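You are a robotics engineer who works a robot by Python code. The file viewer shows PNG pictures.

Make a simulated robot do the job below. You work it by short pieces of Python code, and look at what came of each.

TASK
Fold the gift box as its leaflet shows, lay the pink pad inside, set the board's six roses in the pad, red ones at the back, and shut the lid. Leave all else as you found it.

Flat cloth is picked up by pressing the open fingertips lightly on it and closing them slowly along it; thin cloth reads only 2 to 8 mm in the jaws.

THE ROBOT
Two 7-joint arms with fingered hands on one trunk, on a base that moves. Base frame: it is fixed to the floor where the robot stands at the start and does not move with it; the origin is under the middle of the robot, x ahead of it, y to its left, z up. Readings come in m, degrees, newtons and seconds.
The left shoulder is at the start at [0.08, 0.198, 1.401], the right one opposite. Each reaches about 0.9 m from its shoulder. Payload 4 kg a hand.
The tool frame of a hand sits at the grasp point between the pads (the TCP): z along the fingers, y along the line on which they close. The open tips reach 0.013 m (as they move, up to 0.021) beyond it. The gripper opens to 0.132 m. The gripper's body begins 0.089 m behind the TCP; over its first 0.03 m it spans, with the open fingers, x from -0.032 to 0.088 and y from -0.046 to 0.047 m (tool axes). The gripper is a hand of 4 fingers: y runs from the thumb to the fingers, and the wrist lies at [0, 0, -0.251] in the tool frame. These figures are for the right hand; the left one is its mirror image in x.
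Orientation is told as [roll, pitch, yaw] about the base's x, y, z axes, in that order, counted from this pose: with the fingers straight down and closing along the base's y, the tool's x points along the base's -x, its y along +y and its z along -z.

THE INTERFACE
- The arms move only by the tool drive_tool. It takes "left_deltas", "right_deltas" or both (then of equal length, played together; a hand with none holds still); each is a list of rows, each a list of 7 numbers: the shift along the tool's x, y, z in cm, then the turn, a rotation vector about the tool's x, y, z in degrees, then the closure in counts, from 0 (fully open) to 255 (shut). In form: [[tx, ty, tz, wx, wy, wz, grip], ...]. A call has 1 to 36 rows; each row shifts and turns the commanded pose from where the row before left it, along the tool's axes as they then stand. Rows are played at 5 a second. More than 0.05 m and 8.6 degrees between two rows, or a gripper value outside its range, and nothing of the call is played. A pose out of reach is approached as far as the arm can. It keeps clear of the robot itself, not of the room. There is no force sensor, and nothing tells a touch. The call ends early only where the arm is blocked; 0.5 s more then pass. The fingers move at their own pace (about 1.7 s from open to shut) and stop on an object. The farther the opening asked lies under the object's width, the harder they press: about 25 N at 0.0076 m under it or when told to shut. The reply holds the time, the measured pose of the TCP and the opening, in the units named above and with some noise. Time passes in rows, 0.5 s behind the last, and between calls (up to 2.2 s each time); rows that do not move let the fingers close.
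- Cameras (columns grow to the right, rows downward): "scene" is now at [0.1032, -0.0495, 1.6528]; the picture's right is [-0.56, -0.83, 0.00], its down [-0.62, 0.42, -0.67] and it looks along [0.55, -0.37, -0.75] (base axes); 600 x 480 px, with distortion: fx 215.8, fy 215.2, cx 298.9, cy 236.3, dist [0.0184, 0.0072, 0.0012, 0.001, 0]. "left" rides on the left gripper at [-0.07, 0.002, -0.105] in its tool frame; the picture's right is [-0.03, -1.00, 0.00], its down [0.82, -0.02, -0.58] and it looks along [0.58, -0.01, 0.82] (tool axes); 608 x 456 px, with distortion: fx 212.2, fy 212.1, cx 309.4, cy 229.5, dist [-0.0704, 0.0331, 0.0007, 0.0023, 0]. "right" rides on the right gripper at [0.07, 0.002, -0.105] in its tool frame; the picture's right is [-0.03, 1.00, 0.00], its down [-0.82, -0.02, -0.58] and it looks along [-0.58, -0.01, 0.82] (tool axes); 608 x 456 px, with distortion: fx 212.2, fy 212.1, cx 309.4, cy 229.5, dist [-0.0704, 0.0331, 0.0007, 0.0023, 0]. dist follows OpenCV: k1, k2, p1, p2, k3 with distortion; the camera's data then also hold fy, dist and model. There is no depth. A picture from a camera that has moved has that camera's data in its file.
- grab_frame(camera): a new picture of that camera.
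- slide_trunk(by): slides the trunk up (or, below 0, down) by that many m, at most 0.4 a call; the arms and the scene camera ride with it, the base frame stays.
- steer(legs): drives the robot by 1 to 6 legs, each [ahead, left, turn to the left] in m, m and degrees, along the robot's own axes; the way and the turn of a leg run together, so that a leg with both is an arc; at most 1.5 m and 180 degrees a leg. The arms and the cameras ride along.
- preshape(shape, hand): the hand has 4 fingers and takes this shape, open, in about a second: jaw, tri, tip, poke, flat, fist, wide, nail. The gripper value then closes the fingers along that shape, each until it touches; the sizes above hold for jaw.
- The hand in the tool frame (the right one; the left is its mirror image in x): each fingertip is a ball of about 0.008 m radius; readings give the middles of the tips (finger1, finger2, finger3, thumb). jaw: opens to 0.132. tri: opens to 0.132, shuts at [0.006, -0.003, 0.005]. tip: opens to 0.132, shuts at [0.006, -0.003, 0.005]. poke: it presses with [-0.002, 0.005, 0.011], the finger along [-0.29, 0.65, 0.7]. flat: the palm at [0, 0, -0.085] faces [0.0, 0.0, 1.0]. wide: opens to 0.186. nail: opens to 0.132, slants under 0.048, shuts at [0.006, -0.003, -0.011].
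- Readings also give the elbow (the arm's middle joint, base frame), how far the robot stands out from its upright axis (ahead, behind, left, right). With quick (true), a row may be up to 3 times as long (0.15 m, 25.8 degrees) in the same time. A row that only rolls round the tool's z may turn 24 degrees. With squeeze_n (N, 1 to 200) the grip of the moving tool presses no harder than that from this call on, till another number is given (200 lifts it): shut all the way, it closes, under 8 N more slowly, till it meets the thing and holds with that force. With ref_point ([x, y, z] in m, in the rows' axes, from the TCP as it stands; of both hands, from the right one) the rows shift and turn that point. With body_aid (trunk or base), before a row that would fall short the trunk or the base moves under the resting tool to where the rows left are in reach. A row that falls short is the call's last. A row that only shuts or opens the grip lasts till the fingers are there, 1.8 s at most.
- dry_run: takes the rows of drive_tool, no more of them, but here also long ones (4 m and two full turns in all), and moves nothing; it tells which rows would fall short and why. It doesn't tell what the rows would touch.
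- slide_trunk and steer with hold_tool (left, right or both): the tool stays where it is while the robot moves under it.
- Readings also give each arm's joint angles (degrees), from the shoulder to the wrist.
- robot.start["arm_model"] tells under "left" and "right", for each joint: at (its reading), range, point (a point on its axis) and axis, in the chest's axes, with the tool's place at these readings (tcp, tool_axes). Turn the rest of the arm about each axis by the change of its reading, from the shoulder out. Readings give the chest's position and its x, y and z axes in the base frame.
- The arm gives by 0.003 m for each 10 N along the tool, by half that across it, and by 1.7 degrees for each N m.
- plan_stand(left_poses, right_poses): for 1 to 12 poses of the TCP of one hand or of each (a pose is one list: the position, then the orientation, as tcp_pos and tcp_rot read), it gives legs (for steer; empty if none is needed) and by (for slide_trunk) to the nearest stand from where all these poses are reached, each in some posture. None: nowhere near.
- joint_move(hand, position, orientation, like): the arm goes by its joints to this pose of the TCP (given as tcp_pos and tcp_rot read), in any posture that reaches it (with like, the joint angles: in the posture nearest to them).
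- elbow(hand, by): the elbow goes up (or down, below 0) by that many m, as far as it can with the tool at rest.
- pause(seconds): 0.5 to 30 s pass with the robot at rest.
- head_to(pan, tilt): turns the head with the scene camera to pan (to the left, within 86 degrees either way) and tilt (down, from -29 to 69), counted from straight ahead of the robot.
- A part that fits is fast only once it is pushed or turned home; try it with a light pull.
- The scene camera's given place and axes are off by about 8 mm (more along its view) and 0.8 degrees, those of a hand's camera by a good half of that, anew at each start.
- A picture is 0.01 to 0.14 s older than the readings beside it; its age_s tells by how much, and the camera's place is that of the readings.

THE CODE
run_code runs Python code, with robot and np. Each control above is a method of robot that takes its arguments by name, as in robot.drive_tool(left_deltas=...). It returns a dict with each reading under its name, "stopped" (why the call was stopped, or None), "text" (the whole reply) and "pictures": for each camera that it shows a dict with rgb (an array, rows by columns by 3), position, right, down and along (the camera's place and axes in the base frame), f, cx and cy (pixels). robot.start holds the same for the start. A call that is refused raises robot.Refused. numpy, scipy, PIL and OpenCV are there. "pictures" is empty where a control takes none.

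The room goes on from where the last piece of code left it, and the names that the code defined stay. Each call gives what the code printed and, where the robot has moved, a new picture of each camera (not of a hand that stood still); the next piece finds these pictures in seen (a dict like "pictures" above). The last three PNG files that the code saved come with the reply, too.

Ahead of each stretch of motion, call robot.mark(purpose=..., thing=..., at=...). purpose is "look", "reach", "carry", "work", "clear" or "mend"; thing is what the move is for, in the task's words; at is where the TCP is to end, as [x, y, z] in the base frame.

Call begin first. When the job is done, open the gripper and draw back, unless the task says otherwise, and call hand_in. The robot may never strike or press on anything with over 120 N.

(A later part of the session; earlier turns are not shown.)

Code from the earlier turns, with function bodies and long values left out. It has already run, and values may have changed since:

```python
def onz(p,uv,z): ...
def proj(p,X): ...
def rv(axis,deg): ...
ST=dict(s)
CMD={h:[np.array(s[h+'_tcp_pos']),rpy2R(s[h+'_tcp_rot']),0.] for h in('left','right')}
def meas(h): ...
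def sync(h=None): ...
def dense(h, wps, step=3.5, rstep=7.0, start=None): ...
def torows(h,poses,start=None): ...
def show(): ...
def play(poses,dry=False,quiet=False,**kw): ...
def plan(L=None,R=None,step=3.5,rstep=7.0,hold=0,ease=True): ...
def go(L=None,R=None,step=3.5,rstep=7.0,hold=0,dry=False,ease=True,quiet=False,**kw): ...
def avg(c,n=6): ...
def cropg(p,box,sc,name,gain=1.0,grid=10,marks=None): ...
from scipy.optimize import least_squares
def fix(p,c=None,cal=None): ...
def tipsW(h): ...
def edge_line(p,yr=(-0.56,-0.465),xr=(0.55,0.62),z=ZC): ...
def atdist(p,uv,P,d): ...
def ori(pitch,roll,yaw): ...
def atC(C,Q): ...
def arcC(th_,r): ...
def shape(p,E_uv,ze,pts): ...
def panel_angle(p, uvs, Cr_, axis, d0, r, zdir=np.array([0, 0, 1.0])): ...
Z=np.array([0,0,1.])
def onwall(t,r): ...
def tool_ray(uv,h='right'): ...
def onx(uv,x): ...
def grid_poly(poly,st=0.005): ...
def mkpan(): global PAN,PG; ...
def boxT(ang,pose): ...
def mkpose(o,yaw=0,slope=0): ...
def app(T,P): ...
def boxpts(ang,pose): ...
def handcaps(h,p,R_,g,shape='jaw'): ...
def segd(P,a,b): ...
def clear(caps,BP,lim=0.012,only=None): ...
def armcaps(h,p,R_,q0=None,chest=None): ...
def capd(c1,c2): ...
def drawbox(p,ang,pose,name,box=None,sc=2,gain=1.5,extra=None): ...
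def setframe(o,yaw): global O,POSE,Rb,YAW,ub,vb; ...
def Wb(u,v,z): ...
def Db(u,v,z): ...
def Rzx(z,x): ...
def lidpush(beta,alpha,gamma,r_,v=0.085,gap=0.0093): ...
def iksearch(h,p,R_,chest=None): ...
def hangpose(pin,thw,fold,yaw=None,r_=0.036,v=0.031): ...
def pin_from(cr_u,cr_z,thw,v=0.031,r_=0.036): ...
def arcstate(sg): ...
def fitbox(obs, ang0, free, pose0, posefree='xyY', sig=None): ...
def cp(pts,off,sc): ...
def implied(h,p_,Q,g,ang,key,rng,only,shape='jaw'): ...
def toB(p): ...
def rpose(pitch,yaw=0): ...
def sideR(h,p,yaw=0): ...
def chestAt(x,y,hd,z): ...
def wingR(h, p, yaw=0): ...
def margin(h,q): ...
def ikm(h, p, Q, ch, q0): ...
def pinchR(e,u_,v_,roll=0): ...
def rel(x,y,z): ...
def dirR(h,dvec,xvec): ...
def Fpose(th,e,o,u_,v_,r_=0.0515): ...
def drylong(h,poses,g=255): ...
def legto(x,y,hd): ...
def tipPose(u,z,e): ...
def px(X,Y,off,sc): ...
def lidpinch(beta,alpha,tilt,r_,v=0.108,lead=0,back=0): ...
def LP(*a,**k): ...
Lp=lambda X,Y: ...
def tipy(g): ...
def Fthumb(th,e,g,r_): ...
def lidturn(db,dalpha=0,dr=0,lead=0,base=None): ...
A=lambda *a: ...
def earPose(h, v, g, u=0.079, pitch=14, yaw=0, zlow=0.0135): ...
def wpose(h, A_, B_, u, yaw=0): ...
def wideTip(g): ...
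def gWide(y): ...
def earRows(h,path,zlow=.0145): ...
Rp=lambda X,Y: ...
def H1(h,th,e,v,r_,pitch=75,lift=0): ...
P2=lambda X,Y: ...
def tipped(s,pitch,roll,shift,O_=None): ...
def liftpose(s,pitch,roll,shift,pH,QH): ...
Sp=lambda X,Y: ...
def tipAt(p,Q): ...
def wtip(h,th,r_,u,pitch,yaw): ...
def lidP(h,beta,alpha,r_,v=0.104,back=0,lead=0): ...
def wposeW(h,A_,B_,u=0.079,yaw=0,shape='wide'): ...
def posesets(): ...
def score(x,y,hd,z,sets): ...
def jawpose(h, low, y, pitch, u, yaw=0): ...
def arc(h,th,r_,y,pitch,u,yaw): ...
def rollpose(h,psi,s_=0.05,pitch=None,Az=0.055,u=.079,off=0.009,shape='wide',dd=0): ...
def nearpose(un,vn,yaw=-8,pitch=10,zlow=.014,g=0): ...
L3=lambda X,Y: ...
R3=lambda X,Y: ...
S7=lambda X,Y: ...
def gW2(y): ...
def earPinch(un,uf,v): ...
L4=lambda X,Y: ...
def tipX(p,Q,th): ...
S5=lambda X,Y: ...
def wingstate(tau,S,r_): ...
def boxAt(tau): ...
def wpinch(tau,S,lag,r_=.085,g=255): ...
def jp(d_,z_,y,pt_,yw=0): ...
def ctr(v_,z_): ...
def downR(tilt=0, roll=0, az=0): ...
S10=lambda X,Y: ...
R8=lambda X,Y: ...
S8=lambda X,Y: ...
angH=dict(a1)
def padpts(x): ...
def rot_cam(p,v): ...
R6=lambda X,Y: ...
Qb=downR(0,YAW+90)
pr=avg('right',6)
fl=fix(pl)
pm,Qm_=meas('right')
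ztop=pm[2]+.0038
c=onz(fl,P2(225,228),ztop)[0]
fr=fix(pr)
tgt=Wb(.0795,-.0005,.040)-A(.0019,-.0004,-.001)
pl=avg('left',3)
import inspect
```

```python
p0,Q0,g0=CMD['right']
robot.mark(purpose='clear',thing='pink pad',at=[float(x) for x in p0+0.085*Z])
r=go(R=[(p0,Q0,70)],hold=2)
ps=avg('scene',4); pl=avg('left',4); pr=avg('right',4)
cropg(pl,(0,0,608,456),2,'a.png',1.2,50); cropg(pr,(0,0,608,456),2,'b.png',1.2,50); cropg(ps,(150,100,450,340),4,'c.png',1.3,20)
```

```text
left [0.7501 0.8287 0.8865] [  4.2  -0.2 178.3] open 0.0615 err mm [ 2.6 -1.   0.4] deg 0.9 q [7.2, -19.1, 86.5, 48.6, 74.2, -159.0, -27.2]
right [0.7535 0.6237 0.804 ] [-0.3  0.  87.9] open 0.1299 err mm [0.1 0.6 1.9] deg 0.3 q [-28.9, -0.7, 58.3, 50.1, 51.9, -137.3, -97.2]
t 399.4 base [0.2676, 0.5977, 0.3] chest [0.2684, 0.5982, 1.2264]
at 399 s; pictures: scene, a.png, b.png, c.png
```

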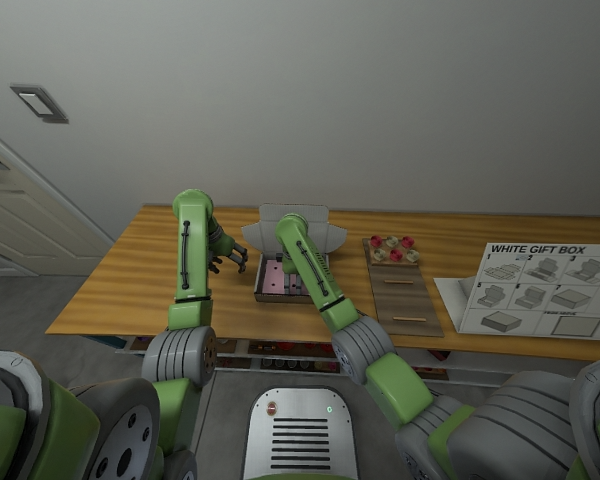

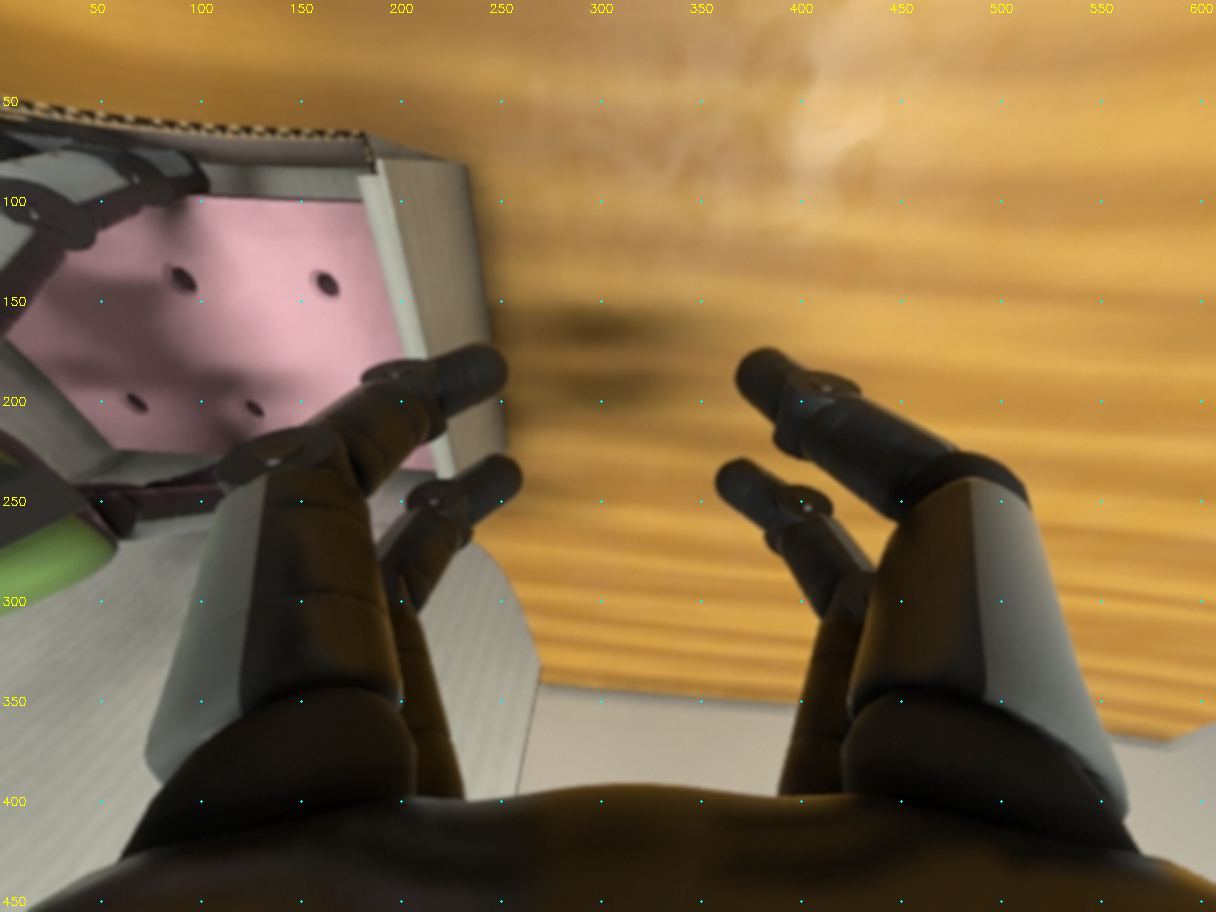

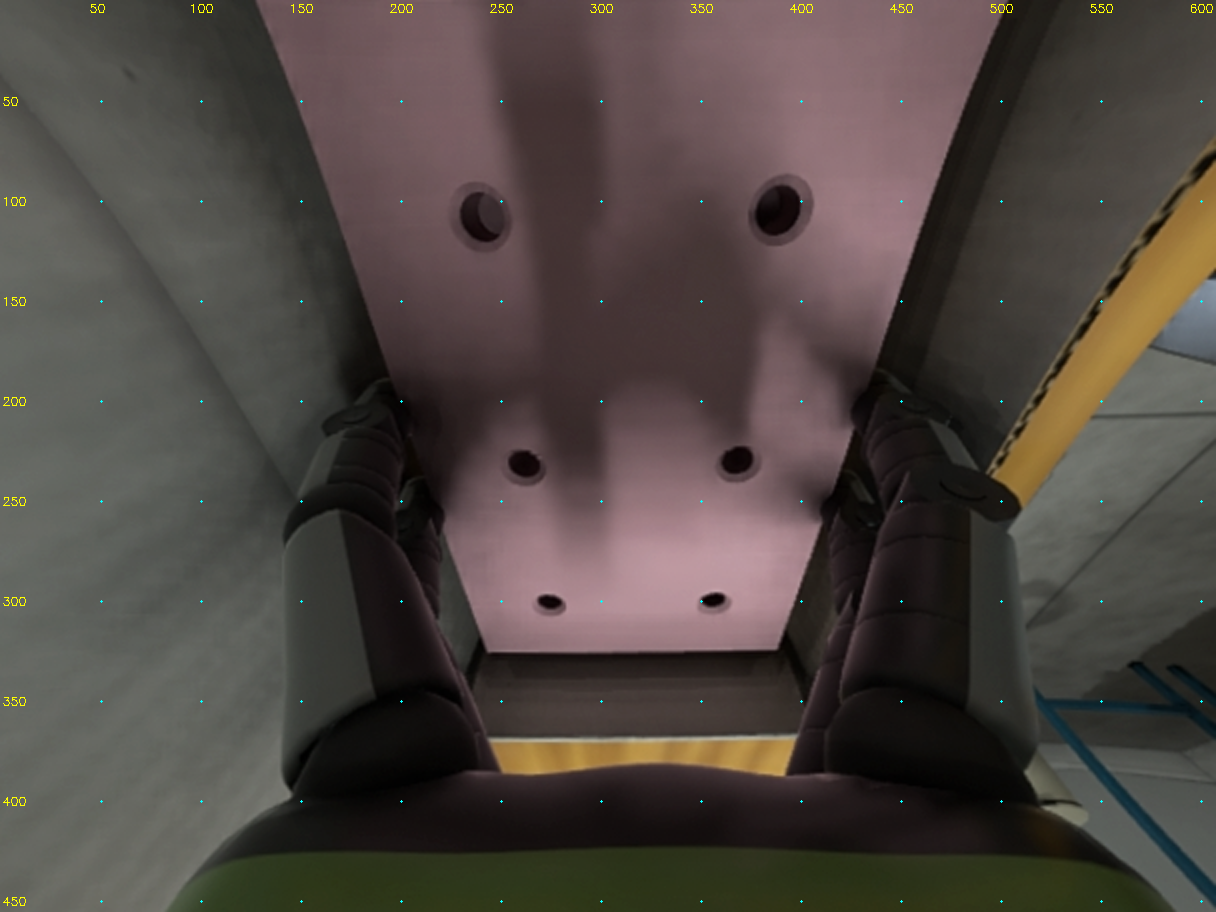

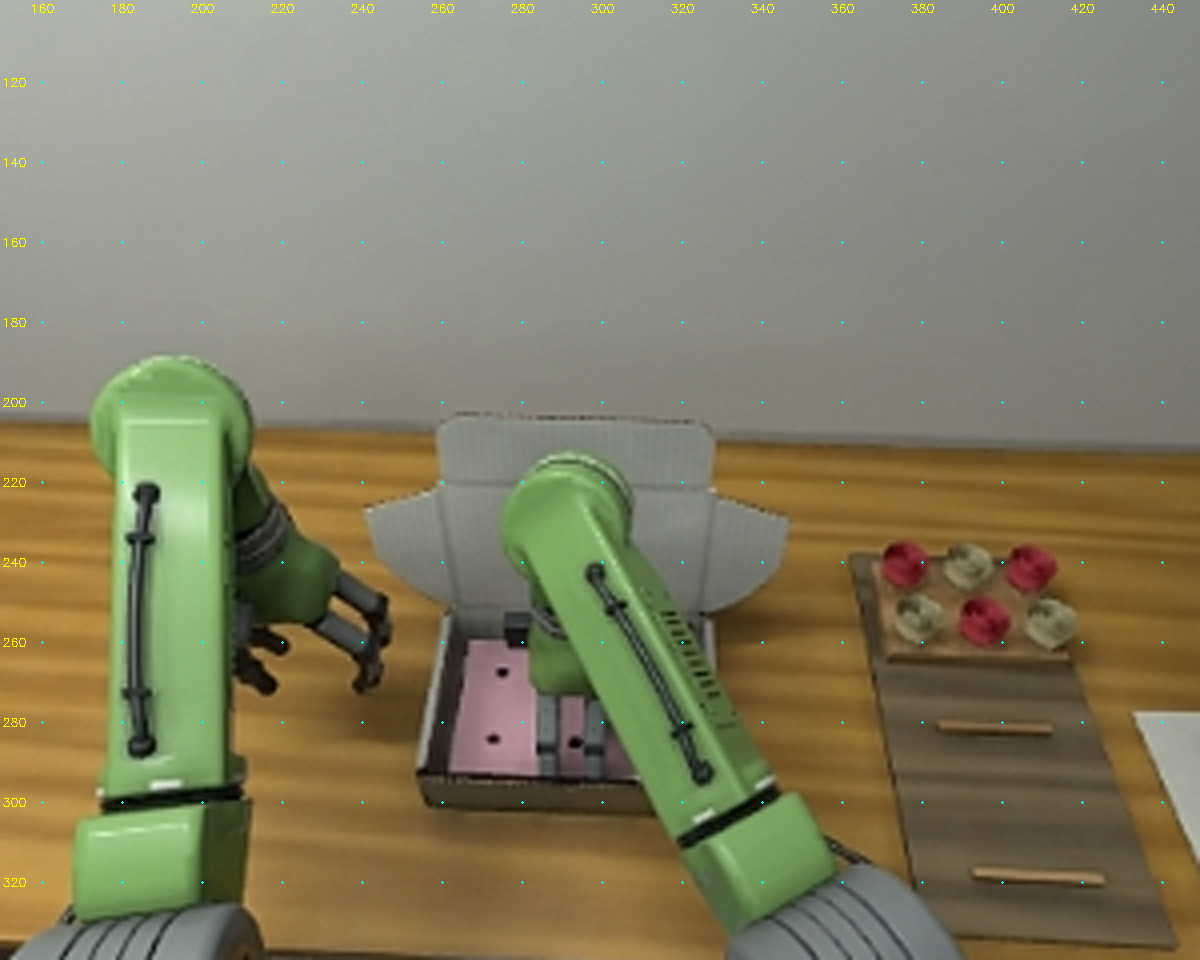

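```python
def padfit(p,obs,x0,free=6):
    q=fix(p)
    def f(x):
        Rm=rv(Z,x[3])@rv([0,1,0],x[4] if free>4 else 0)@rv([1,0,0],x[5] if free>4 else 0)
        return np.concatenate([proj(q,np.array(x[:3])+Rm@np.array([a,b,0]))[0]-uv for (a,b),uv in obs])
    o=least_squares(f,x0,x_scale=[.01,.01,.01,2,2,2]); print('pad top centre',o.x[:3].round(4),'yaw,pitch,roll',o.x[3:].round(1),'res',np.abs(o.fun).max().round(1)); return o.x
hu,hv=0.0324,0.0669
obs=[((hu,-hv),P2(482,216)),((-hu,-hv),P2(780,209)),((hu,0),P2(526,466)),((-hu,0),P2(738,463)),((hu,hv),P2(549,604)),((-hu,hv),P2(714,602))]
x=padfit(pr,obs,[0.755,0.623,0.80,-2,0,0])
print(tipsW('right') if callable(tipsW) else '')
print(r['text'])
```

```text
pad top centre [0.7518 0.6241 0.8086] yaw,pitch,roll [-2.1 -0.   0.6] res 0.8
[[0.6817 0.6083 0.7976]
 [0.6834 0.6443 0.7973]
 [0.8253 0.6387 0.7979]
 [0.8246 0.6032 0.7983]]
time: 399.4
left_tcp_pos: [0.7501, 0.8287, 0.8865]
left_tcp_rot: [4.2, -0.2, 178.3]
left_opening: 0.0615
left_shape: wide
left_fingertips: [[-0.017, 0.0378, 0.0055], [0.0187, 0.0389, 0.0045], [0.0179, -0.0378, 0.005], [-0.0187, -0.0395, 0.0046]]
left_joint angles: [7.2, -19.1, 86.5, 48.6, 74.2, -159.0, -27.2]
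left_elbow: [0.4613, 0.8099, 1.04]
right_tcp_pos: [0.7535, 0.6237, 0.804]
right_tcp_rot: [-0.3, 0.0, 87.9]
right_opening: 0.1299
right_shape: wide
right_fingertips: [[0.018, 0.0712, 0.006], [-0.018, 0.0708, 0.0063], [-0.0176, -0.0712, 0.0065], [0.0179, -0.0718, 0.0061]]
right_joint angles: [-28.9, -0.7, 58.3, 50.1, 51.9, -137.3, -97.2]
right_elbow: [0.4887, 0.4746, 1.0009]
right joints allow a turn about the tool's z of: [280.0, -90.0]
trunk travel left (down, up): [-0.631, 0.209]
robot x, y, heading: [0.2676, 0.5977, 0.3]
stands out: [0.567, 0.275, 0.306, 0.289]
chest position: [0.2684, 0.5982, 1.2264]
chest axes: [[1.0, -0.0004, -0.0014], [0.0004, 1.0, -0.0007], [0.0014, 0.0007, 1.0]]
head pan, tilt: [0.0, 50.0]
at 399 s; pictures: none, as the robot has not moved
```

```python
cropg(pr,(120,160,260,320),7,'a.png',2.2,20); cropg(pr,(400,160,540,320),7,'b.png',2.2,20)
drawbox(pr,angH,POSE,'c.png',None,2,1.5)
```

```text
at 399 s; pictures: a.png, b.png, c.png
```

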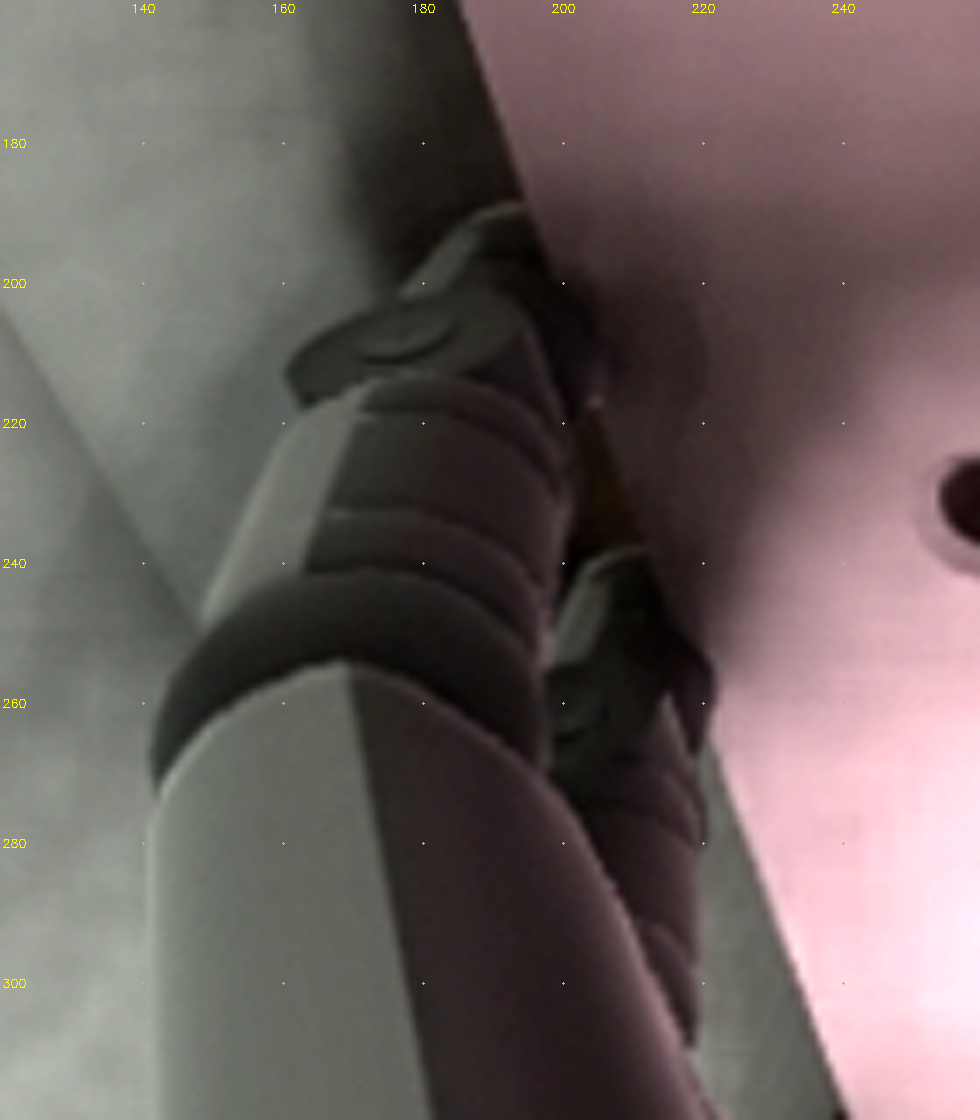

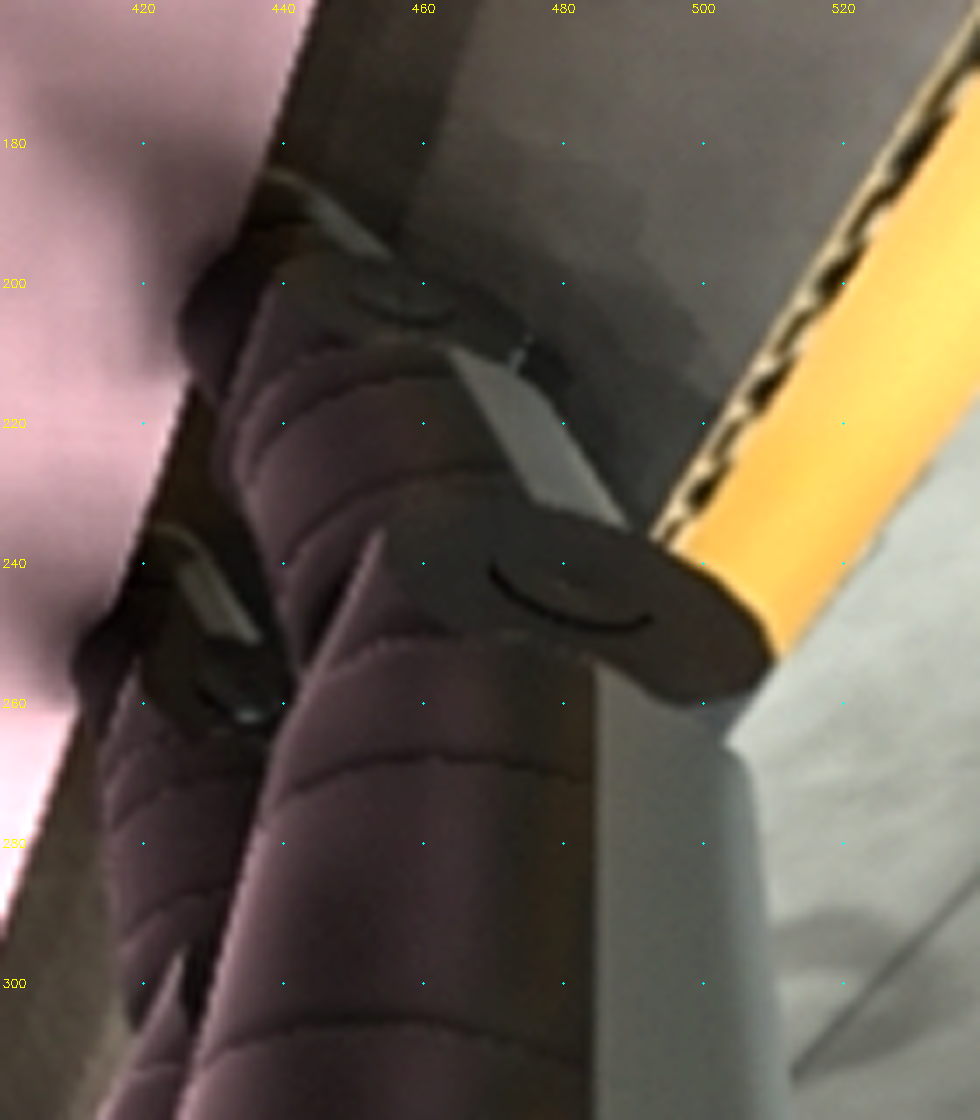

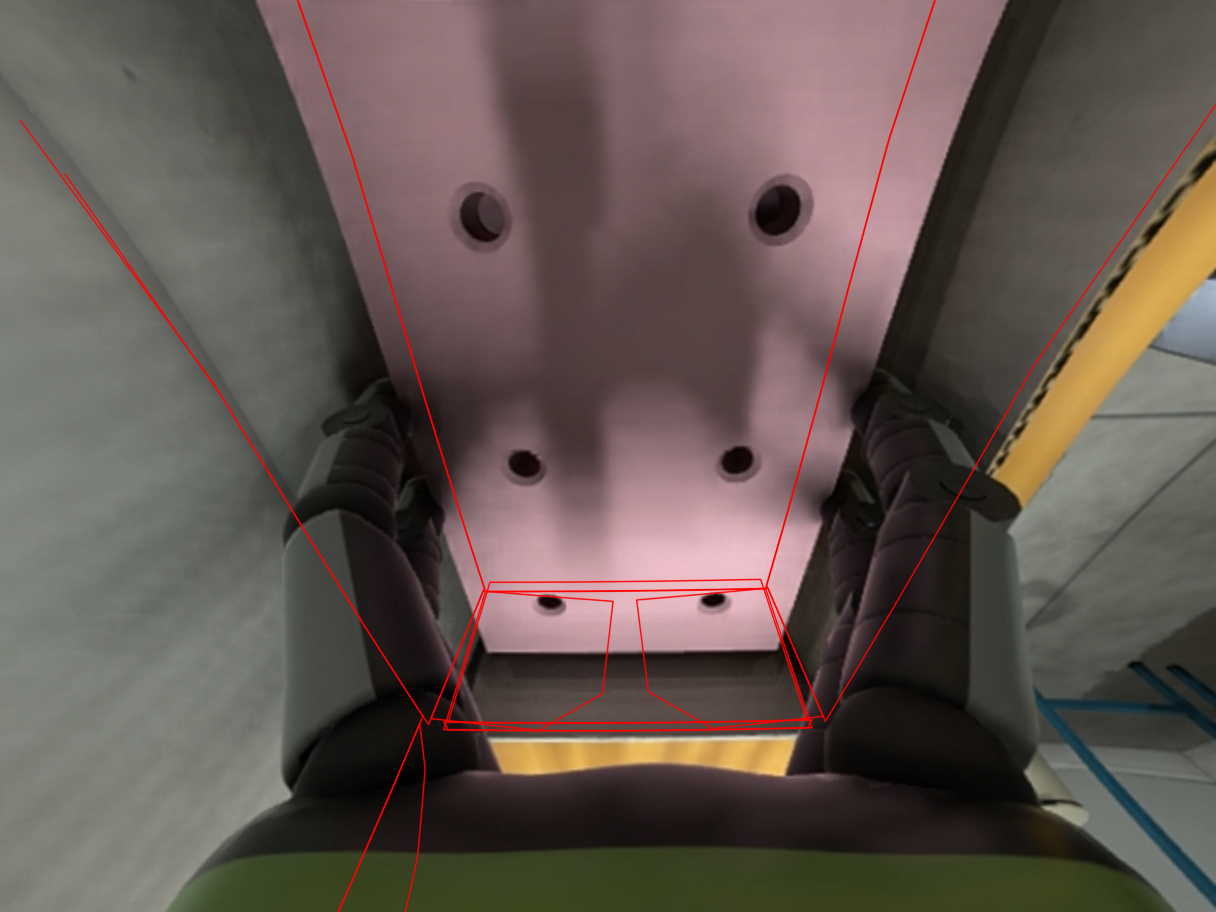

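```python
drawbox(pl,angH,POSE,'a.png',(0,20,300,360),4,1.3)
drawbox(ps,angH,POSE,'b.png',(230,190,360,320),8,1.3)
cropg(pl,(0,20,300,360),4,'c.png',1.3,20)
```

```text
at 399 s; pictures: a.png, b.png, c.png
```

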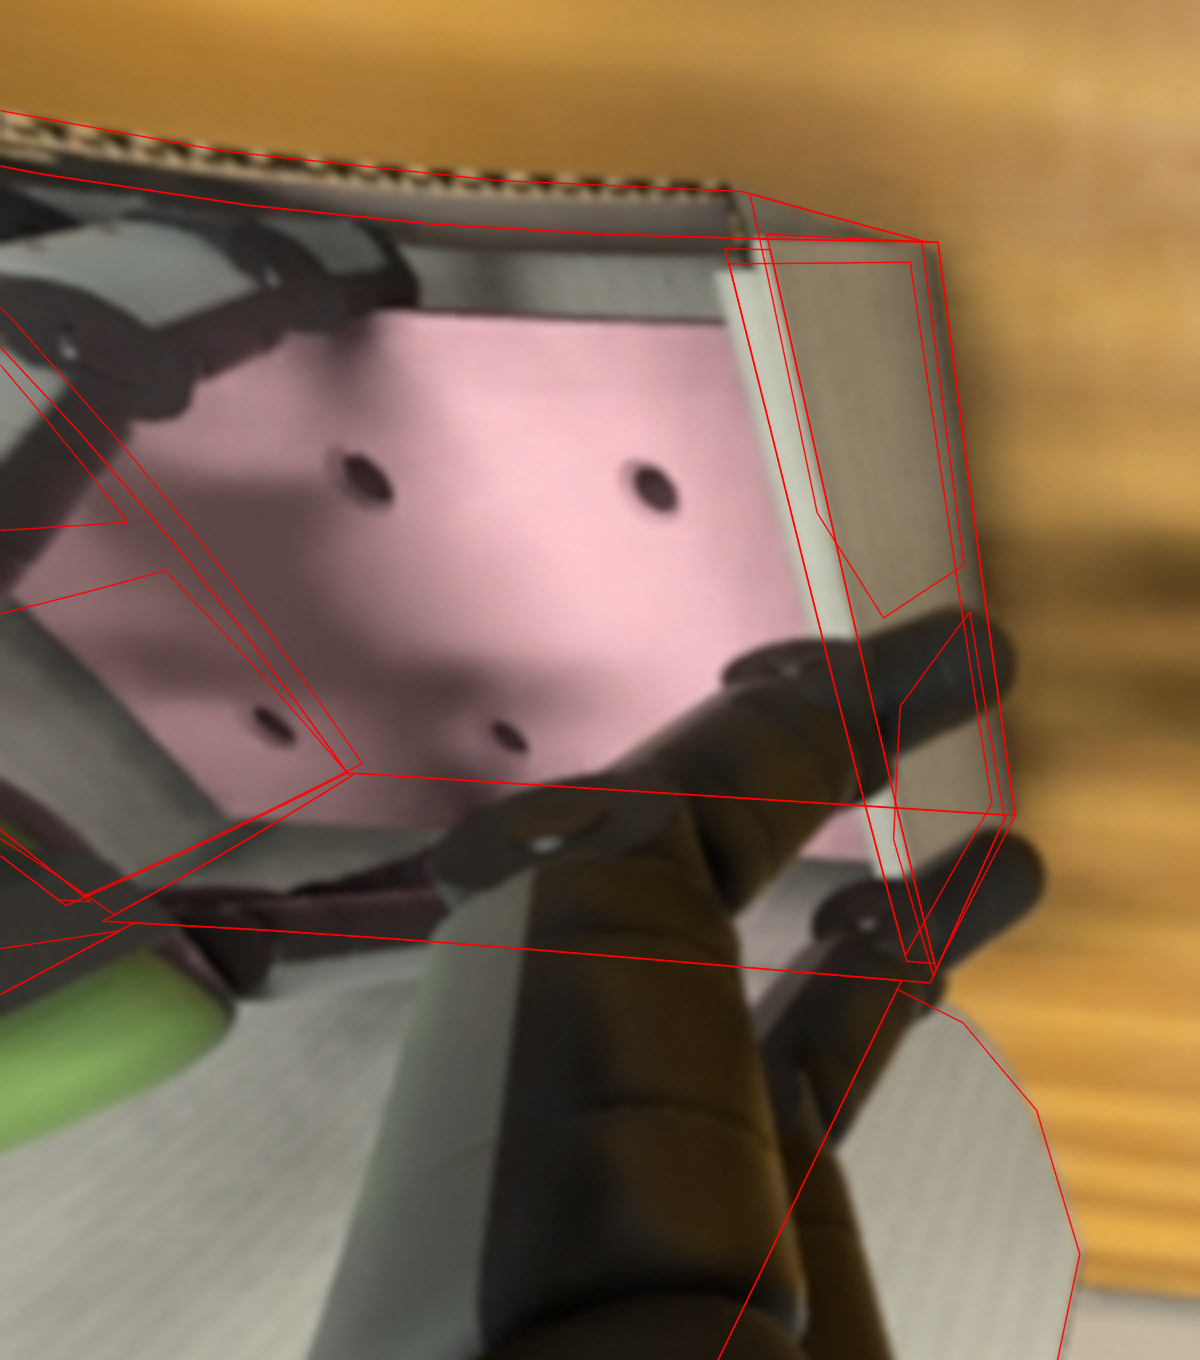

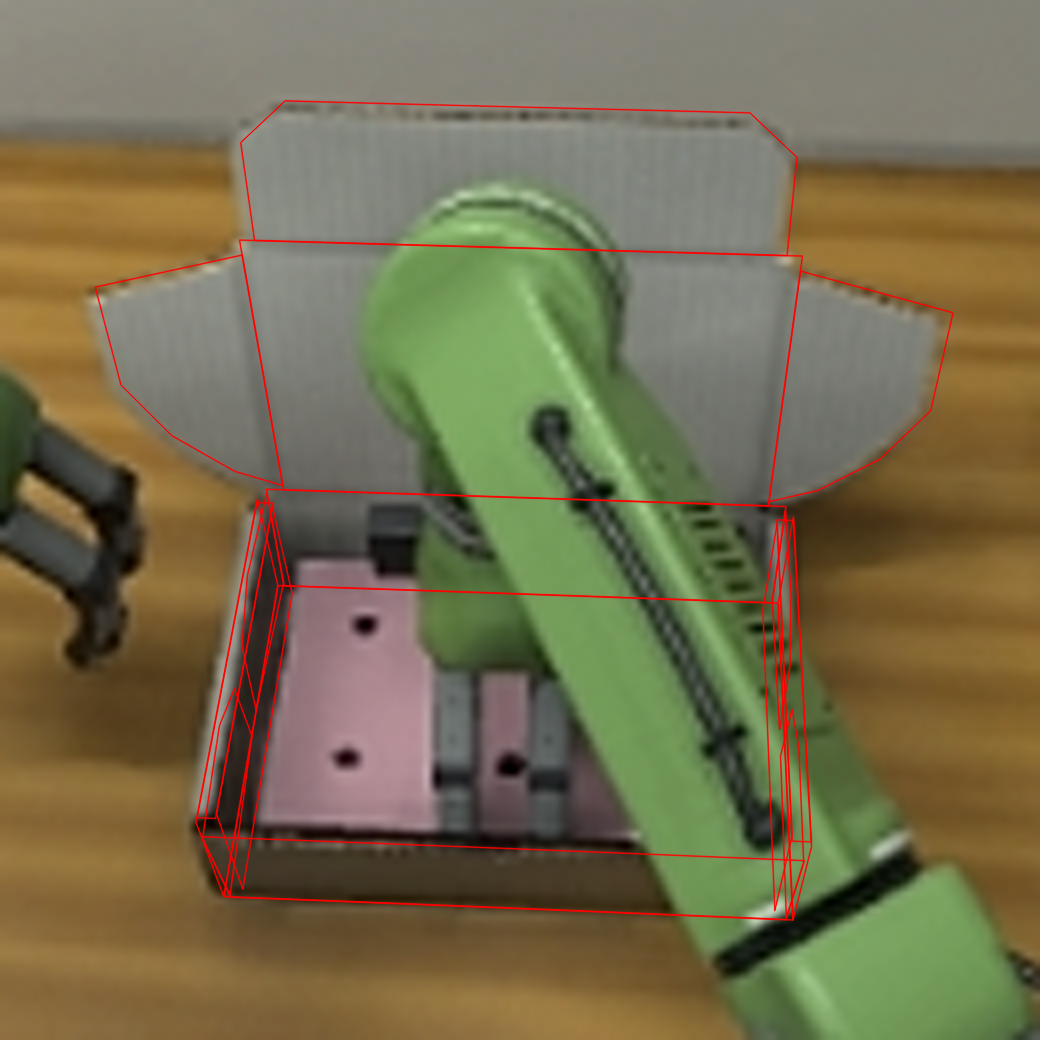

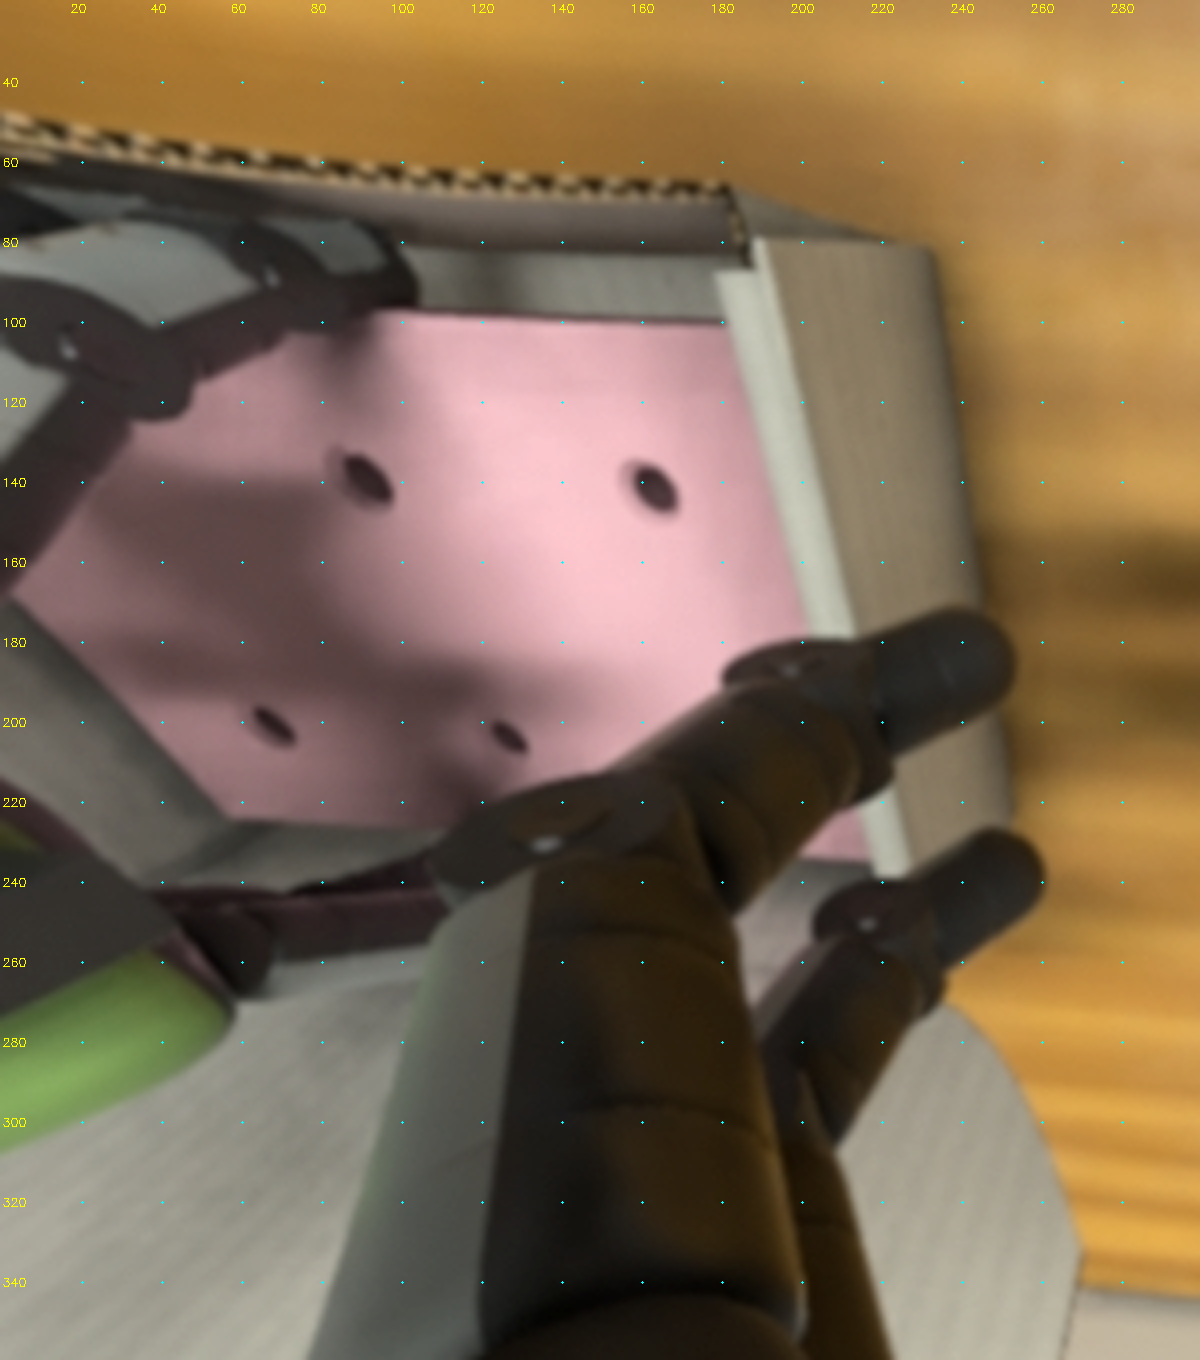

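```python
robot.mark(purpose='clear',thing='pink pad',at=[float(x) for x in p0+0.085*Z])
r=go(R=[(p0,Q0,59)],hold=1)
print(ST['right_fingertips'])
ps=avg('scene',4); pl=avg('left',4); pr=avg('right',4)
drawbox(pl,angH,POSE,'a.png',(0,20,300,360),3,1.3); cropg(pr,(0,0,608,456),2,'b.png',1.2,50)
```

```text
left [0.75   0.8285 0.8866] [  4.2  -0.2 178.3] open 0.0615 err mm [ 2.5 -1.2  0.5] deg 0.9 q [7.2, -19.0, 86.5, 48.6, 74.2, -159.0, -27.3]
right [0.7556 0.6241 0.8099] [-0.1 -0.7 87.9] open 0.1287 err mm [2.2 1.  7.8] deg 0.7 q [-28.5, -0.7, 58.9, 50.1, 52.8, -137.5, -97.1]
t 405.1 base [0.2676, 0.5977, 0.3] chest [0.2696, 0.5986, 1.2247]
[[0.0185, 0.0767, 0.0039], [-0.0176, 0.0762, 0.0067], [-0.018, -0.0667, 0.0089], [0.0184, -0.0663, 0.0053]]
at 407 s; pictures: scene, right, a.png, b.png
```

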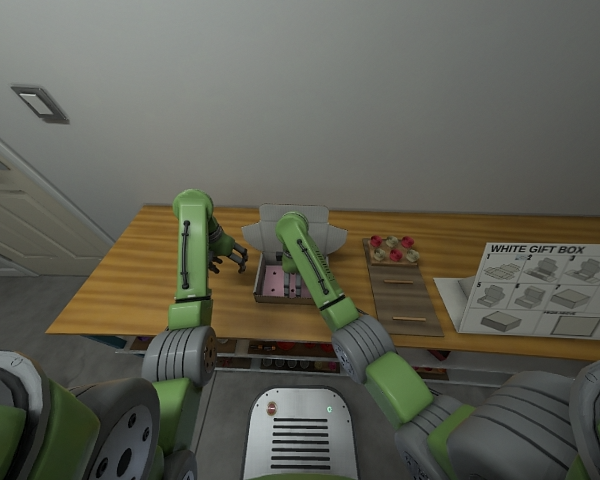

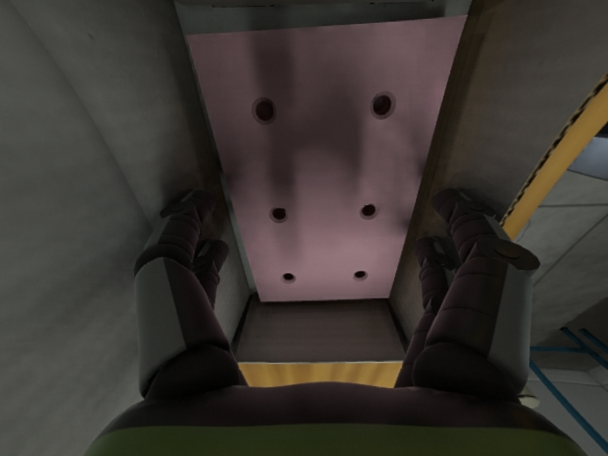

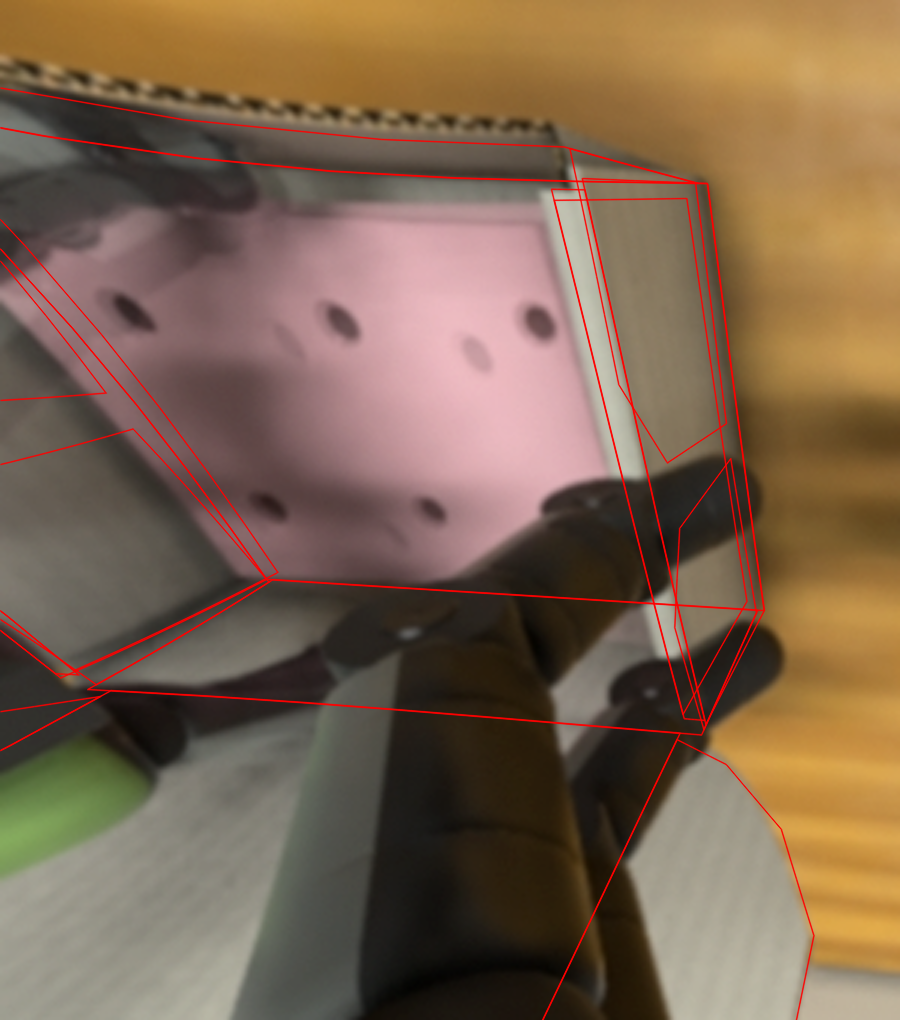

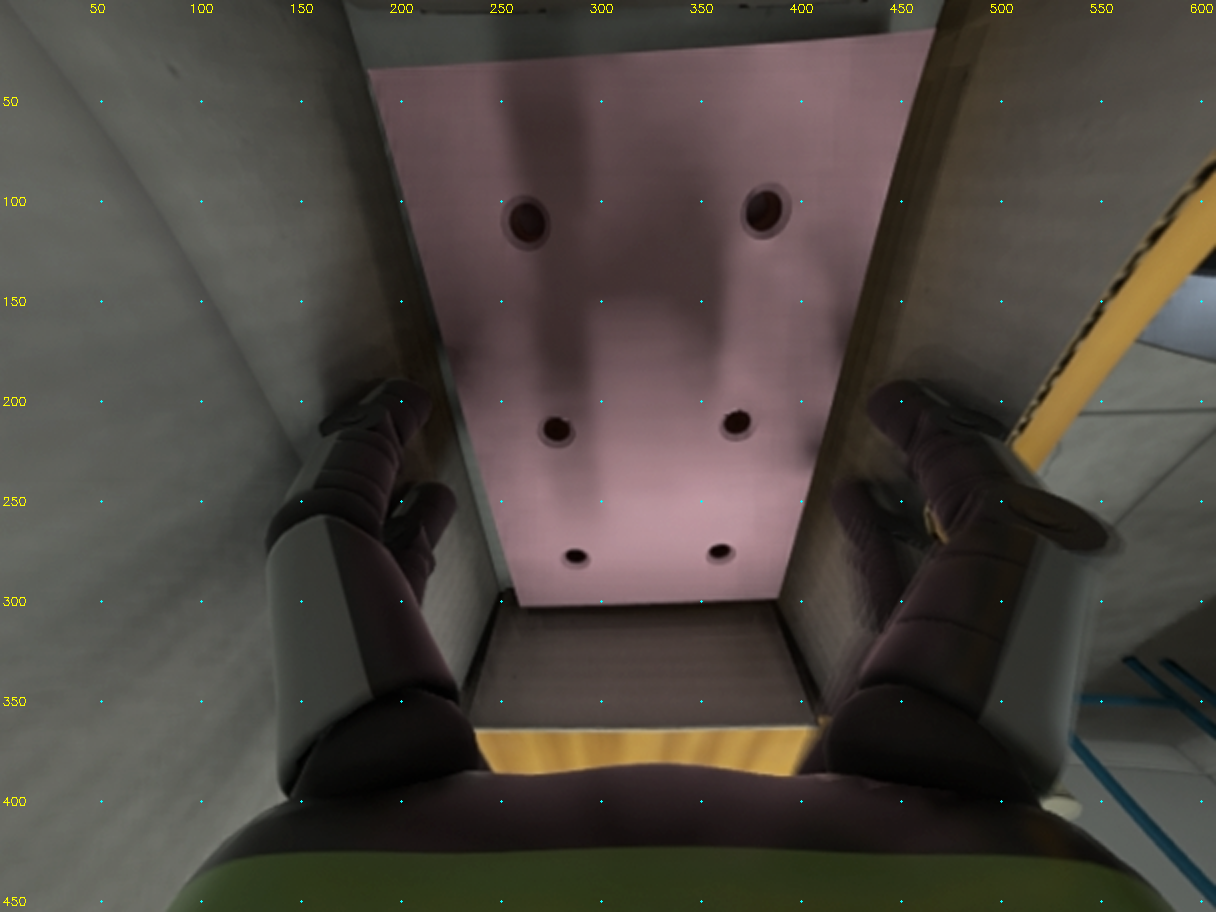

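```python
pu=p0+0.105*Z
robot.mark(purpose='clear',thing='pink pad',at=[float(x) for x in pu])
poses=[(p0+0.004*Z,Q0,85),(p0+0.008*Z,Q0,111),(p0+0.014*Z,Q0,135),(p0+0.028*Z,Q0,158),(p0+0.05*Z,Q0,175),(p0+0.075*Z,Q0,185),(p0+0.095*Z,Q0,185),(pu,Q0,185)]
r=play({'right':poses})
print(ST['right_fingertips'])
ps=avg('scene',4); pl=avg('left',4); pr=avg('right',4)
drawbox(pl,angH,POSE,'a.png',(0,20,300,360),4,1.3); drawbox(pr,angH,POSE,'b.png',None,2,1.3)
```

```text
left [0.7504 0.8287 0.8864] [  4.2  -0.2 178.3] open 0.0615 err mm [ 2.9 -1.   0.3] deg 0.9 q [7.2, -19.2, 86.7, 48.6, 74.3, -159.0, -27.2]
right [0.7534 0.6224 0.9068] [ 0.2 -0.1 87.9] open 0.0496 err mm [ 0.  -0.7 -0.3] deg 0.2 q [-28.8, -0.8, 79.9, 36.2, 65.6, -154.4, -83.5]
t 409.4 base [0.2675, 0.5977, 0.3] chest [0.2711, 0.5987, 1.2252]
[[0.0175, 0.03, 0.0051], [-0.0178, 0.0305, 0.0037], [-0.0181, -0.0307, 0.0036], [0.0178, -0.0335, 0.0049]]
at 409 s; pictures: scene, right, a.png, b.png
```

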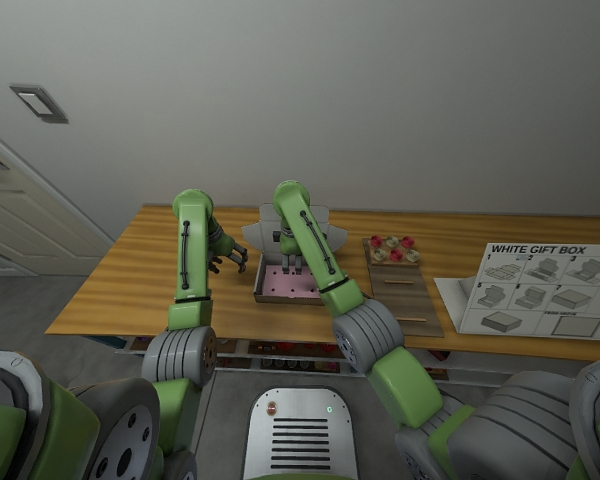

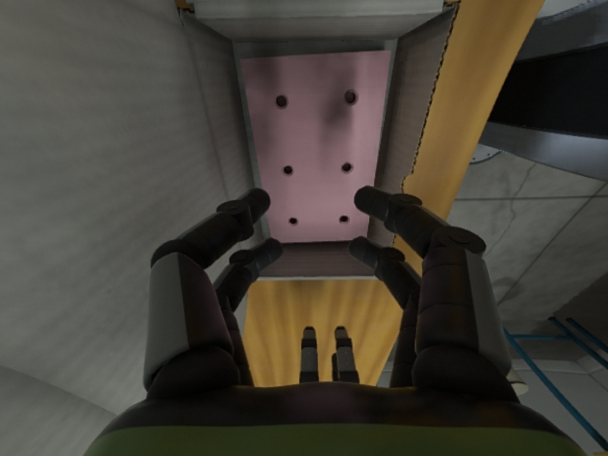

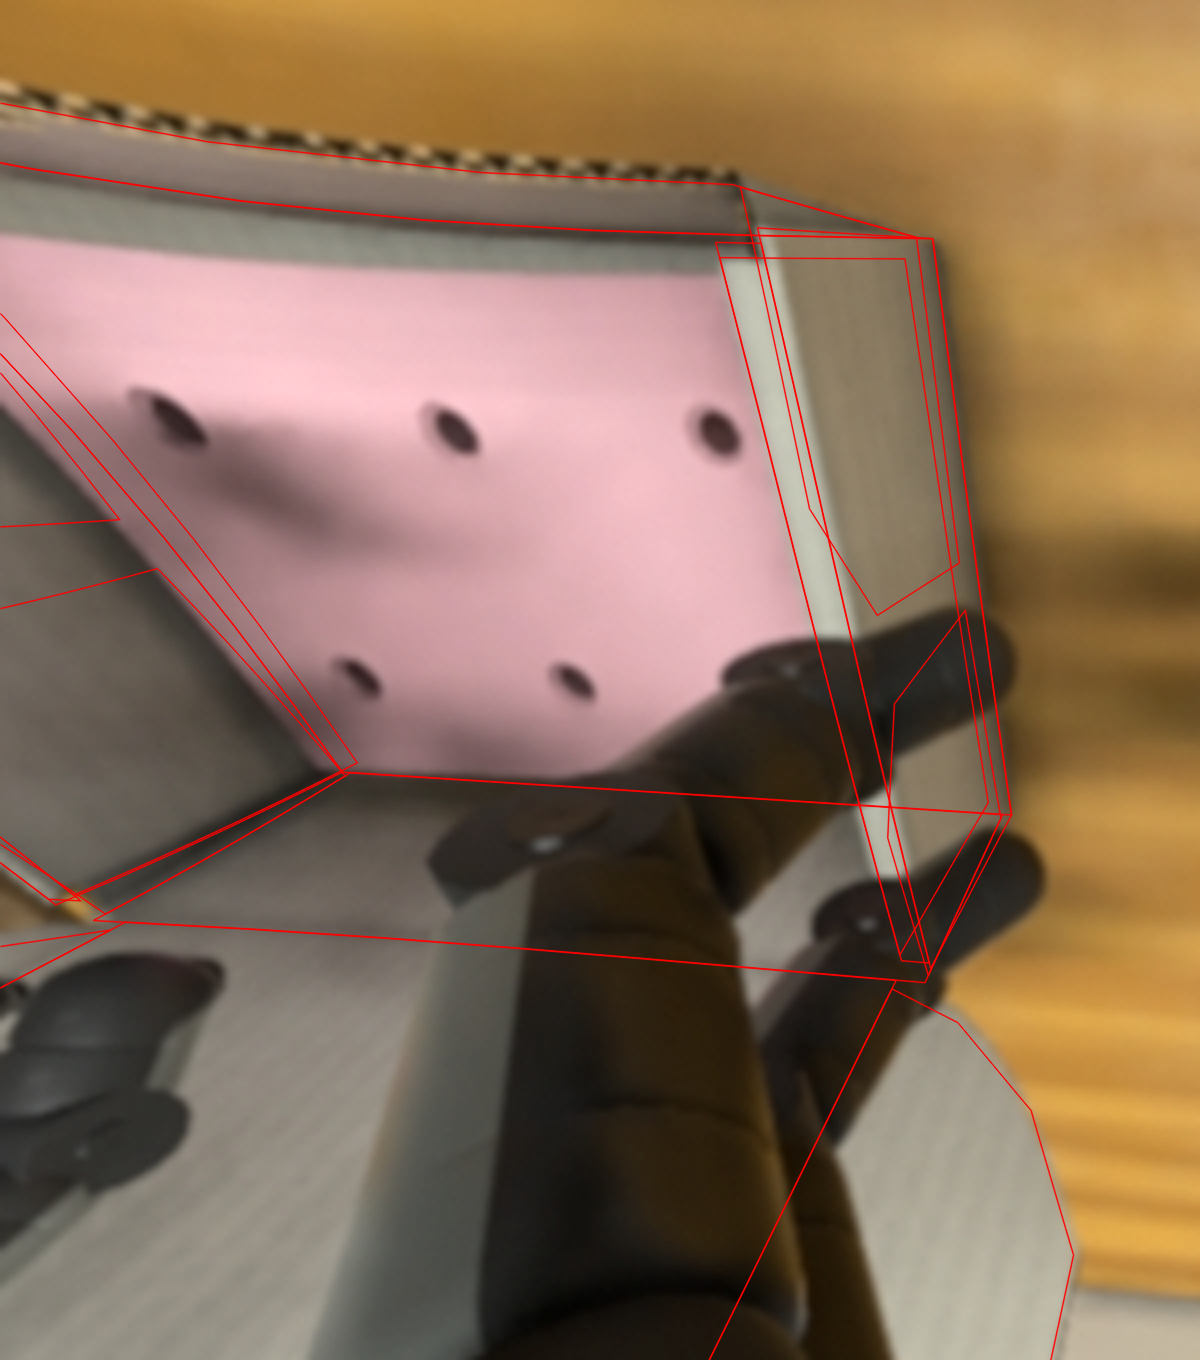

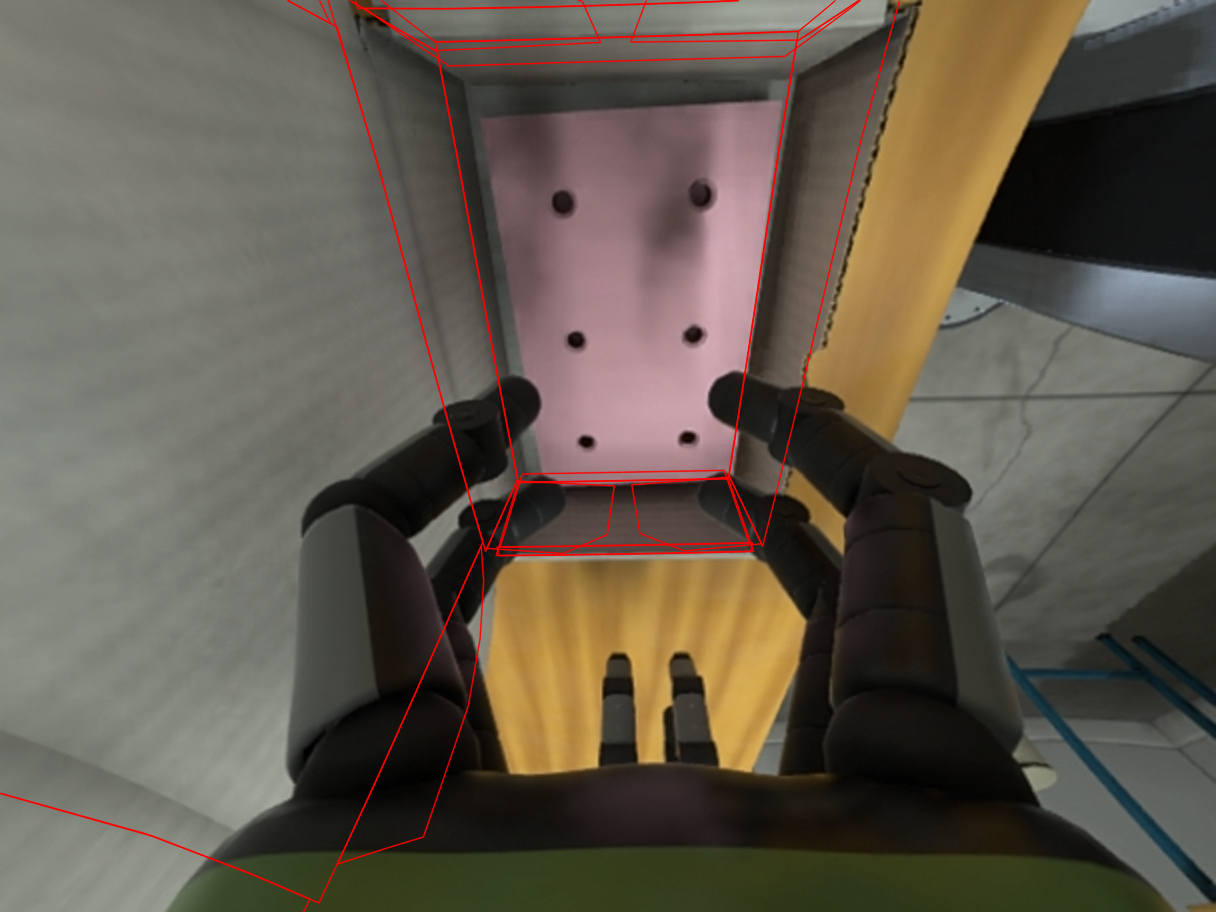

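```python
for nm in ['FIX','CORR','CAL']:
    if nm in globals(): print(nm,globals()[nm])
pr=avg('right',8); pl=avg('left',8); ps=avg('scene',8)
cropg(pr,(220,30,420,260),6,'a.png',1.6,20); cropg(ps,(245,240,335,310),12,'b.png',1.4,10)
```

```text
CAL {'scene': array([-0.0067, -0.0082, -0.0019, -0.0012,  0.0013, -0.0051]), 'left': array([-0.0002, -0.0011,  0.0033, -0.001 ,  0.0024,  0.0053]), 'right': array([ 0.0034,  0.0053, -0.0036, -0.0028, -0.0026, -0.0046])}
at 409 s; pictures: a.png, b.png
```

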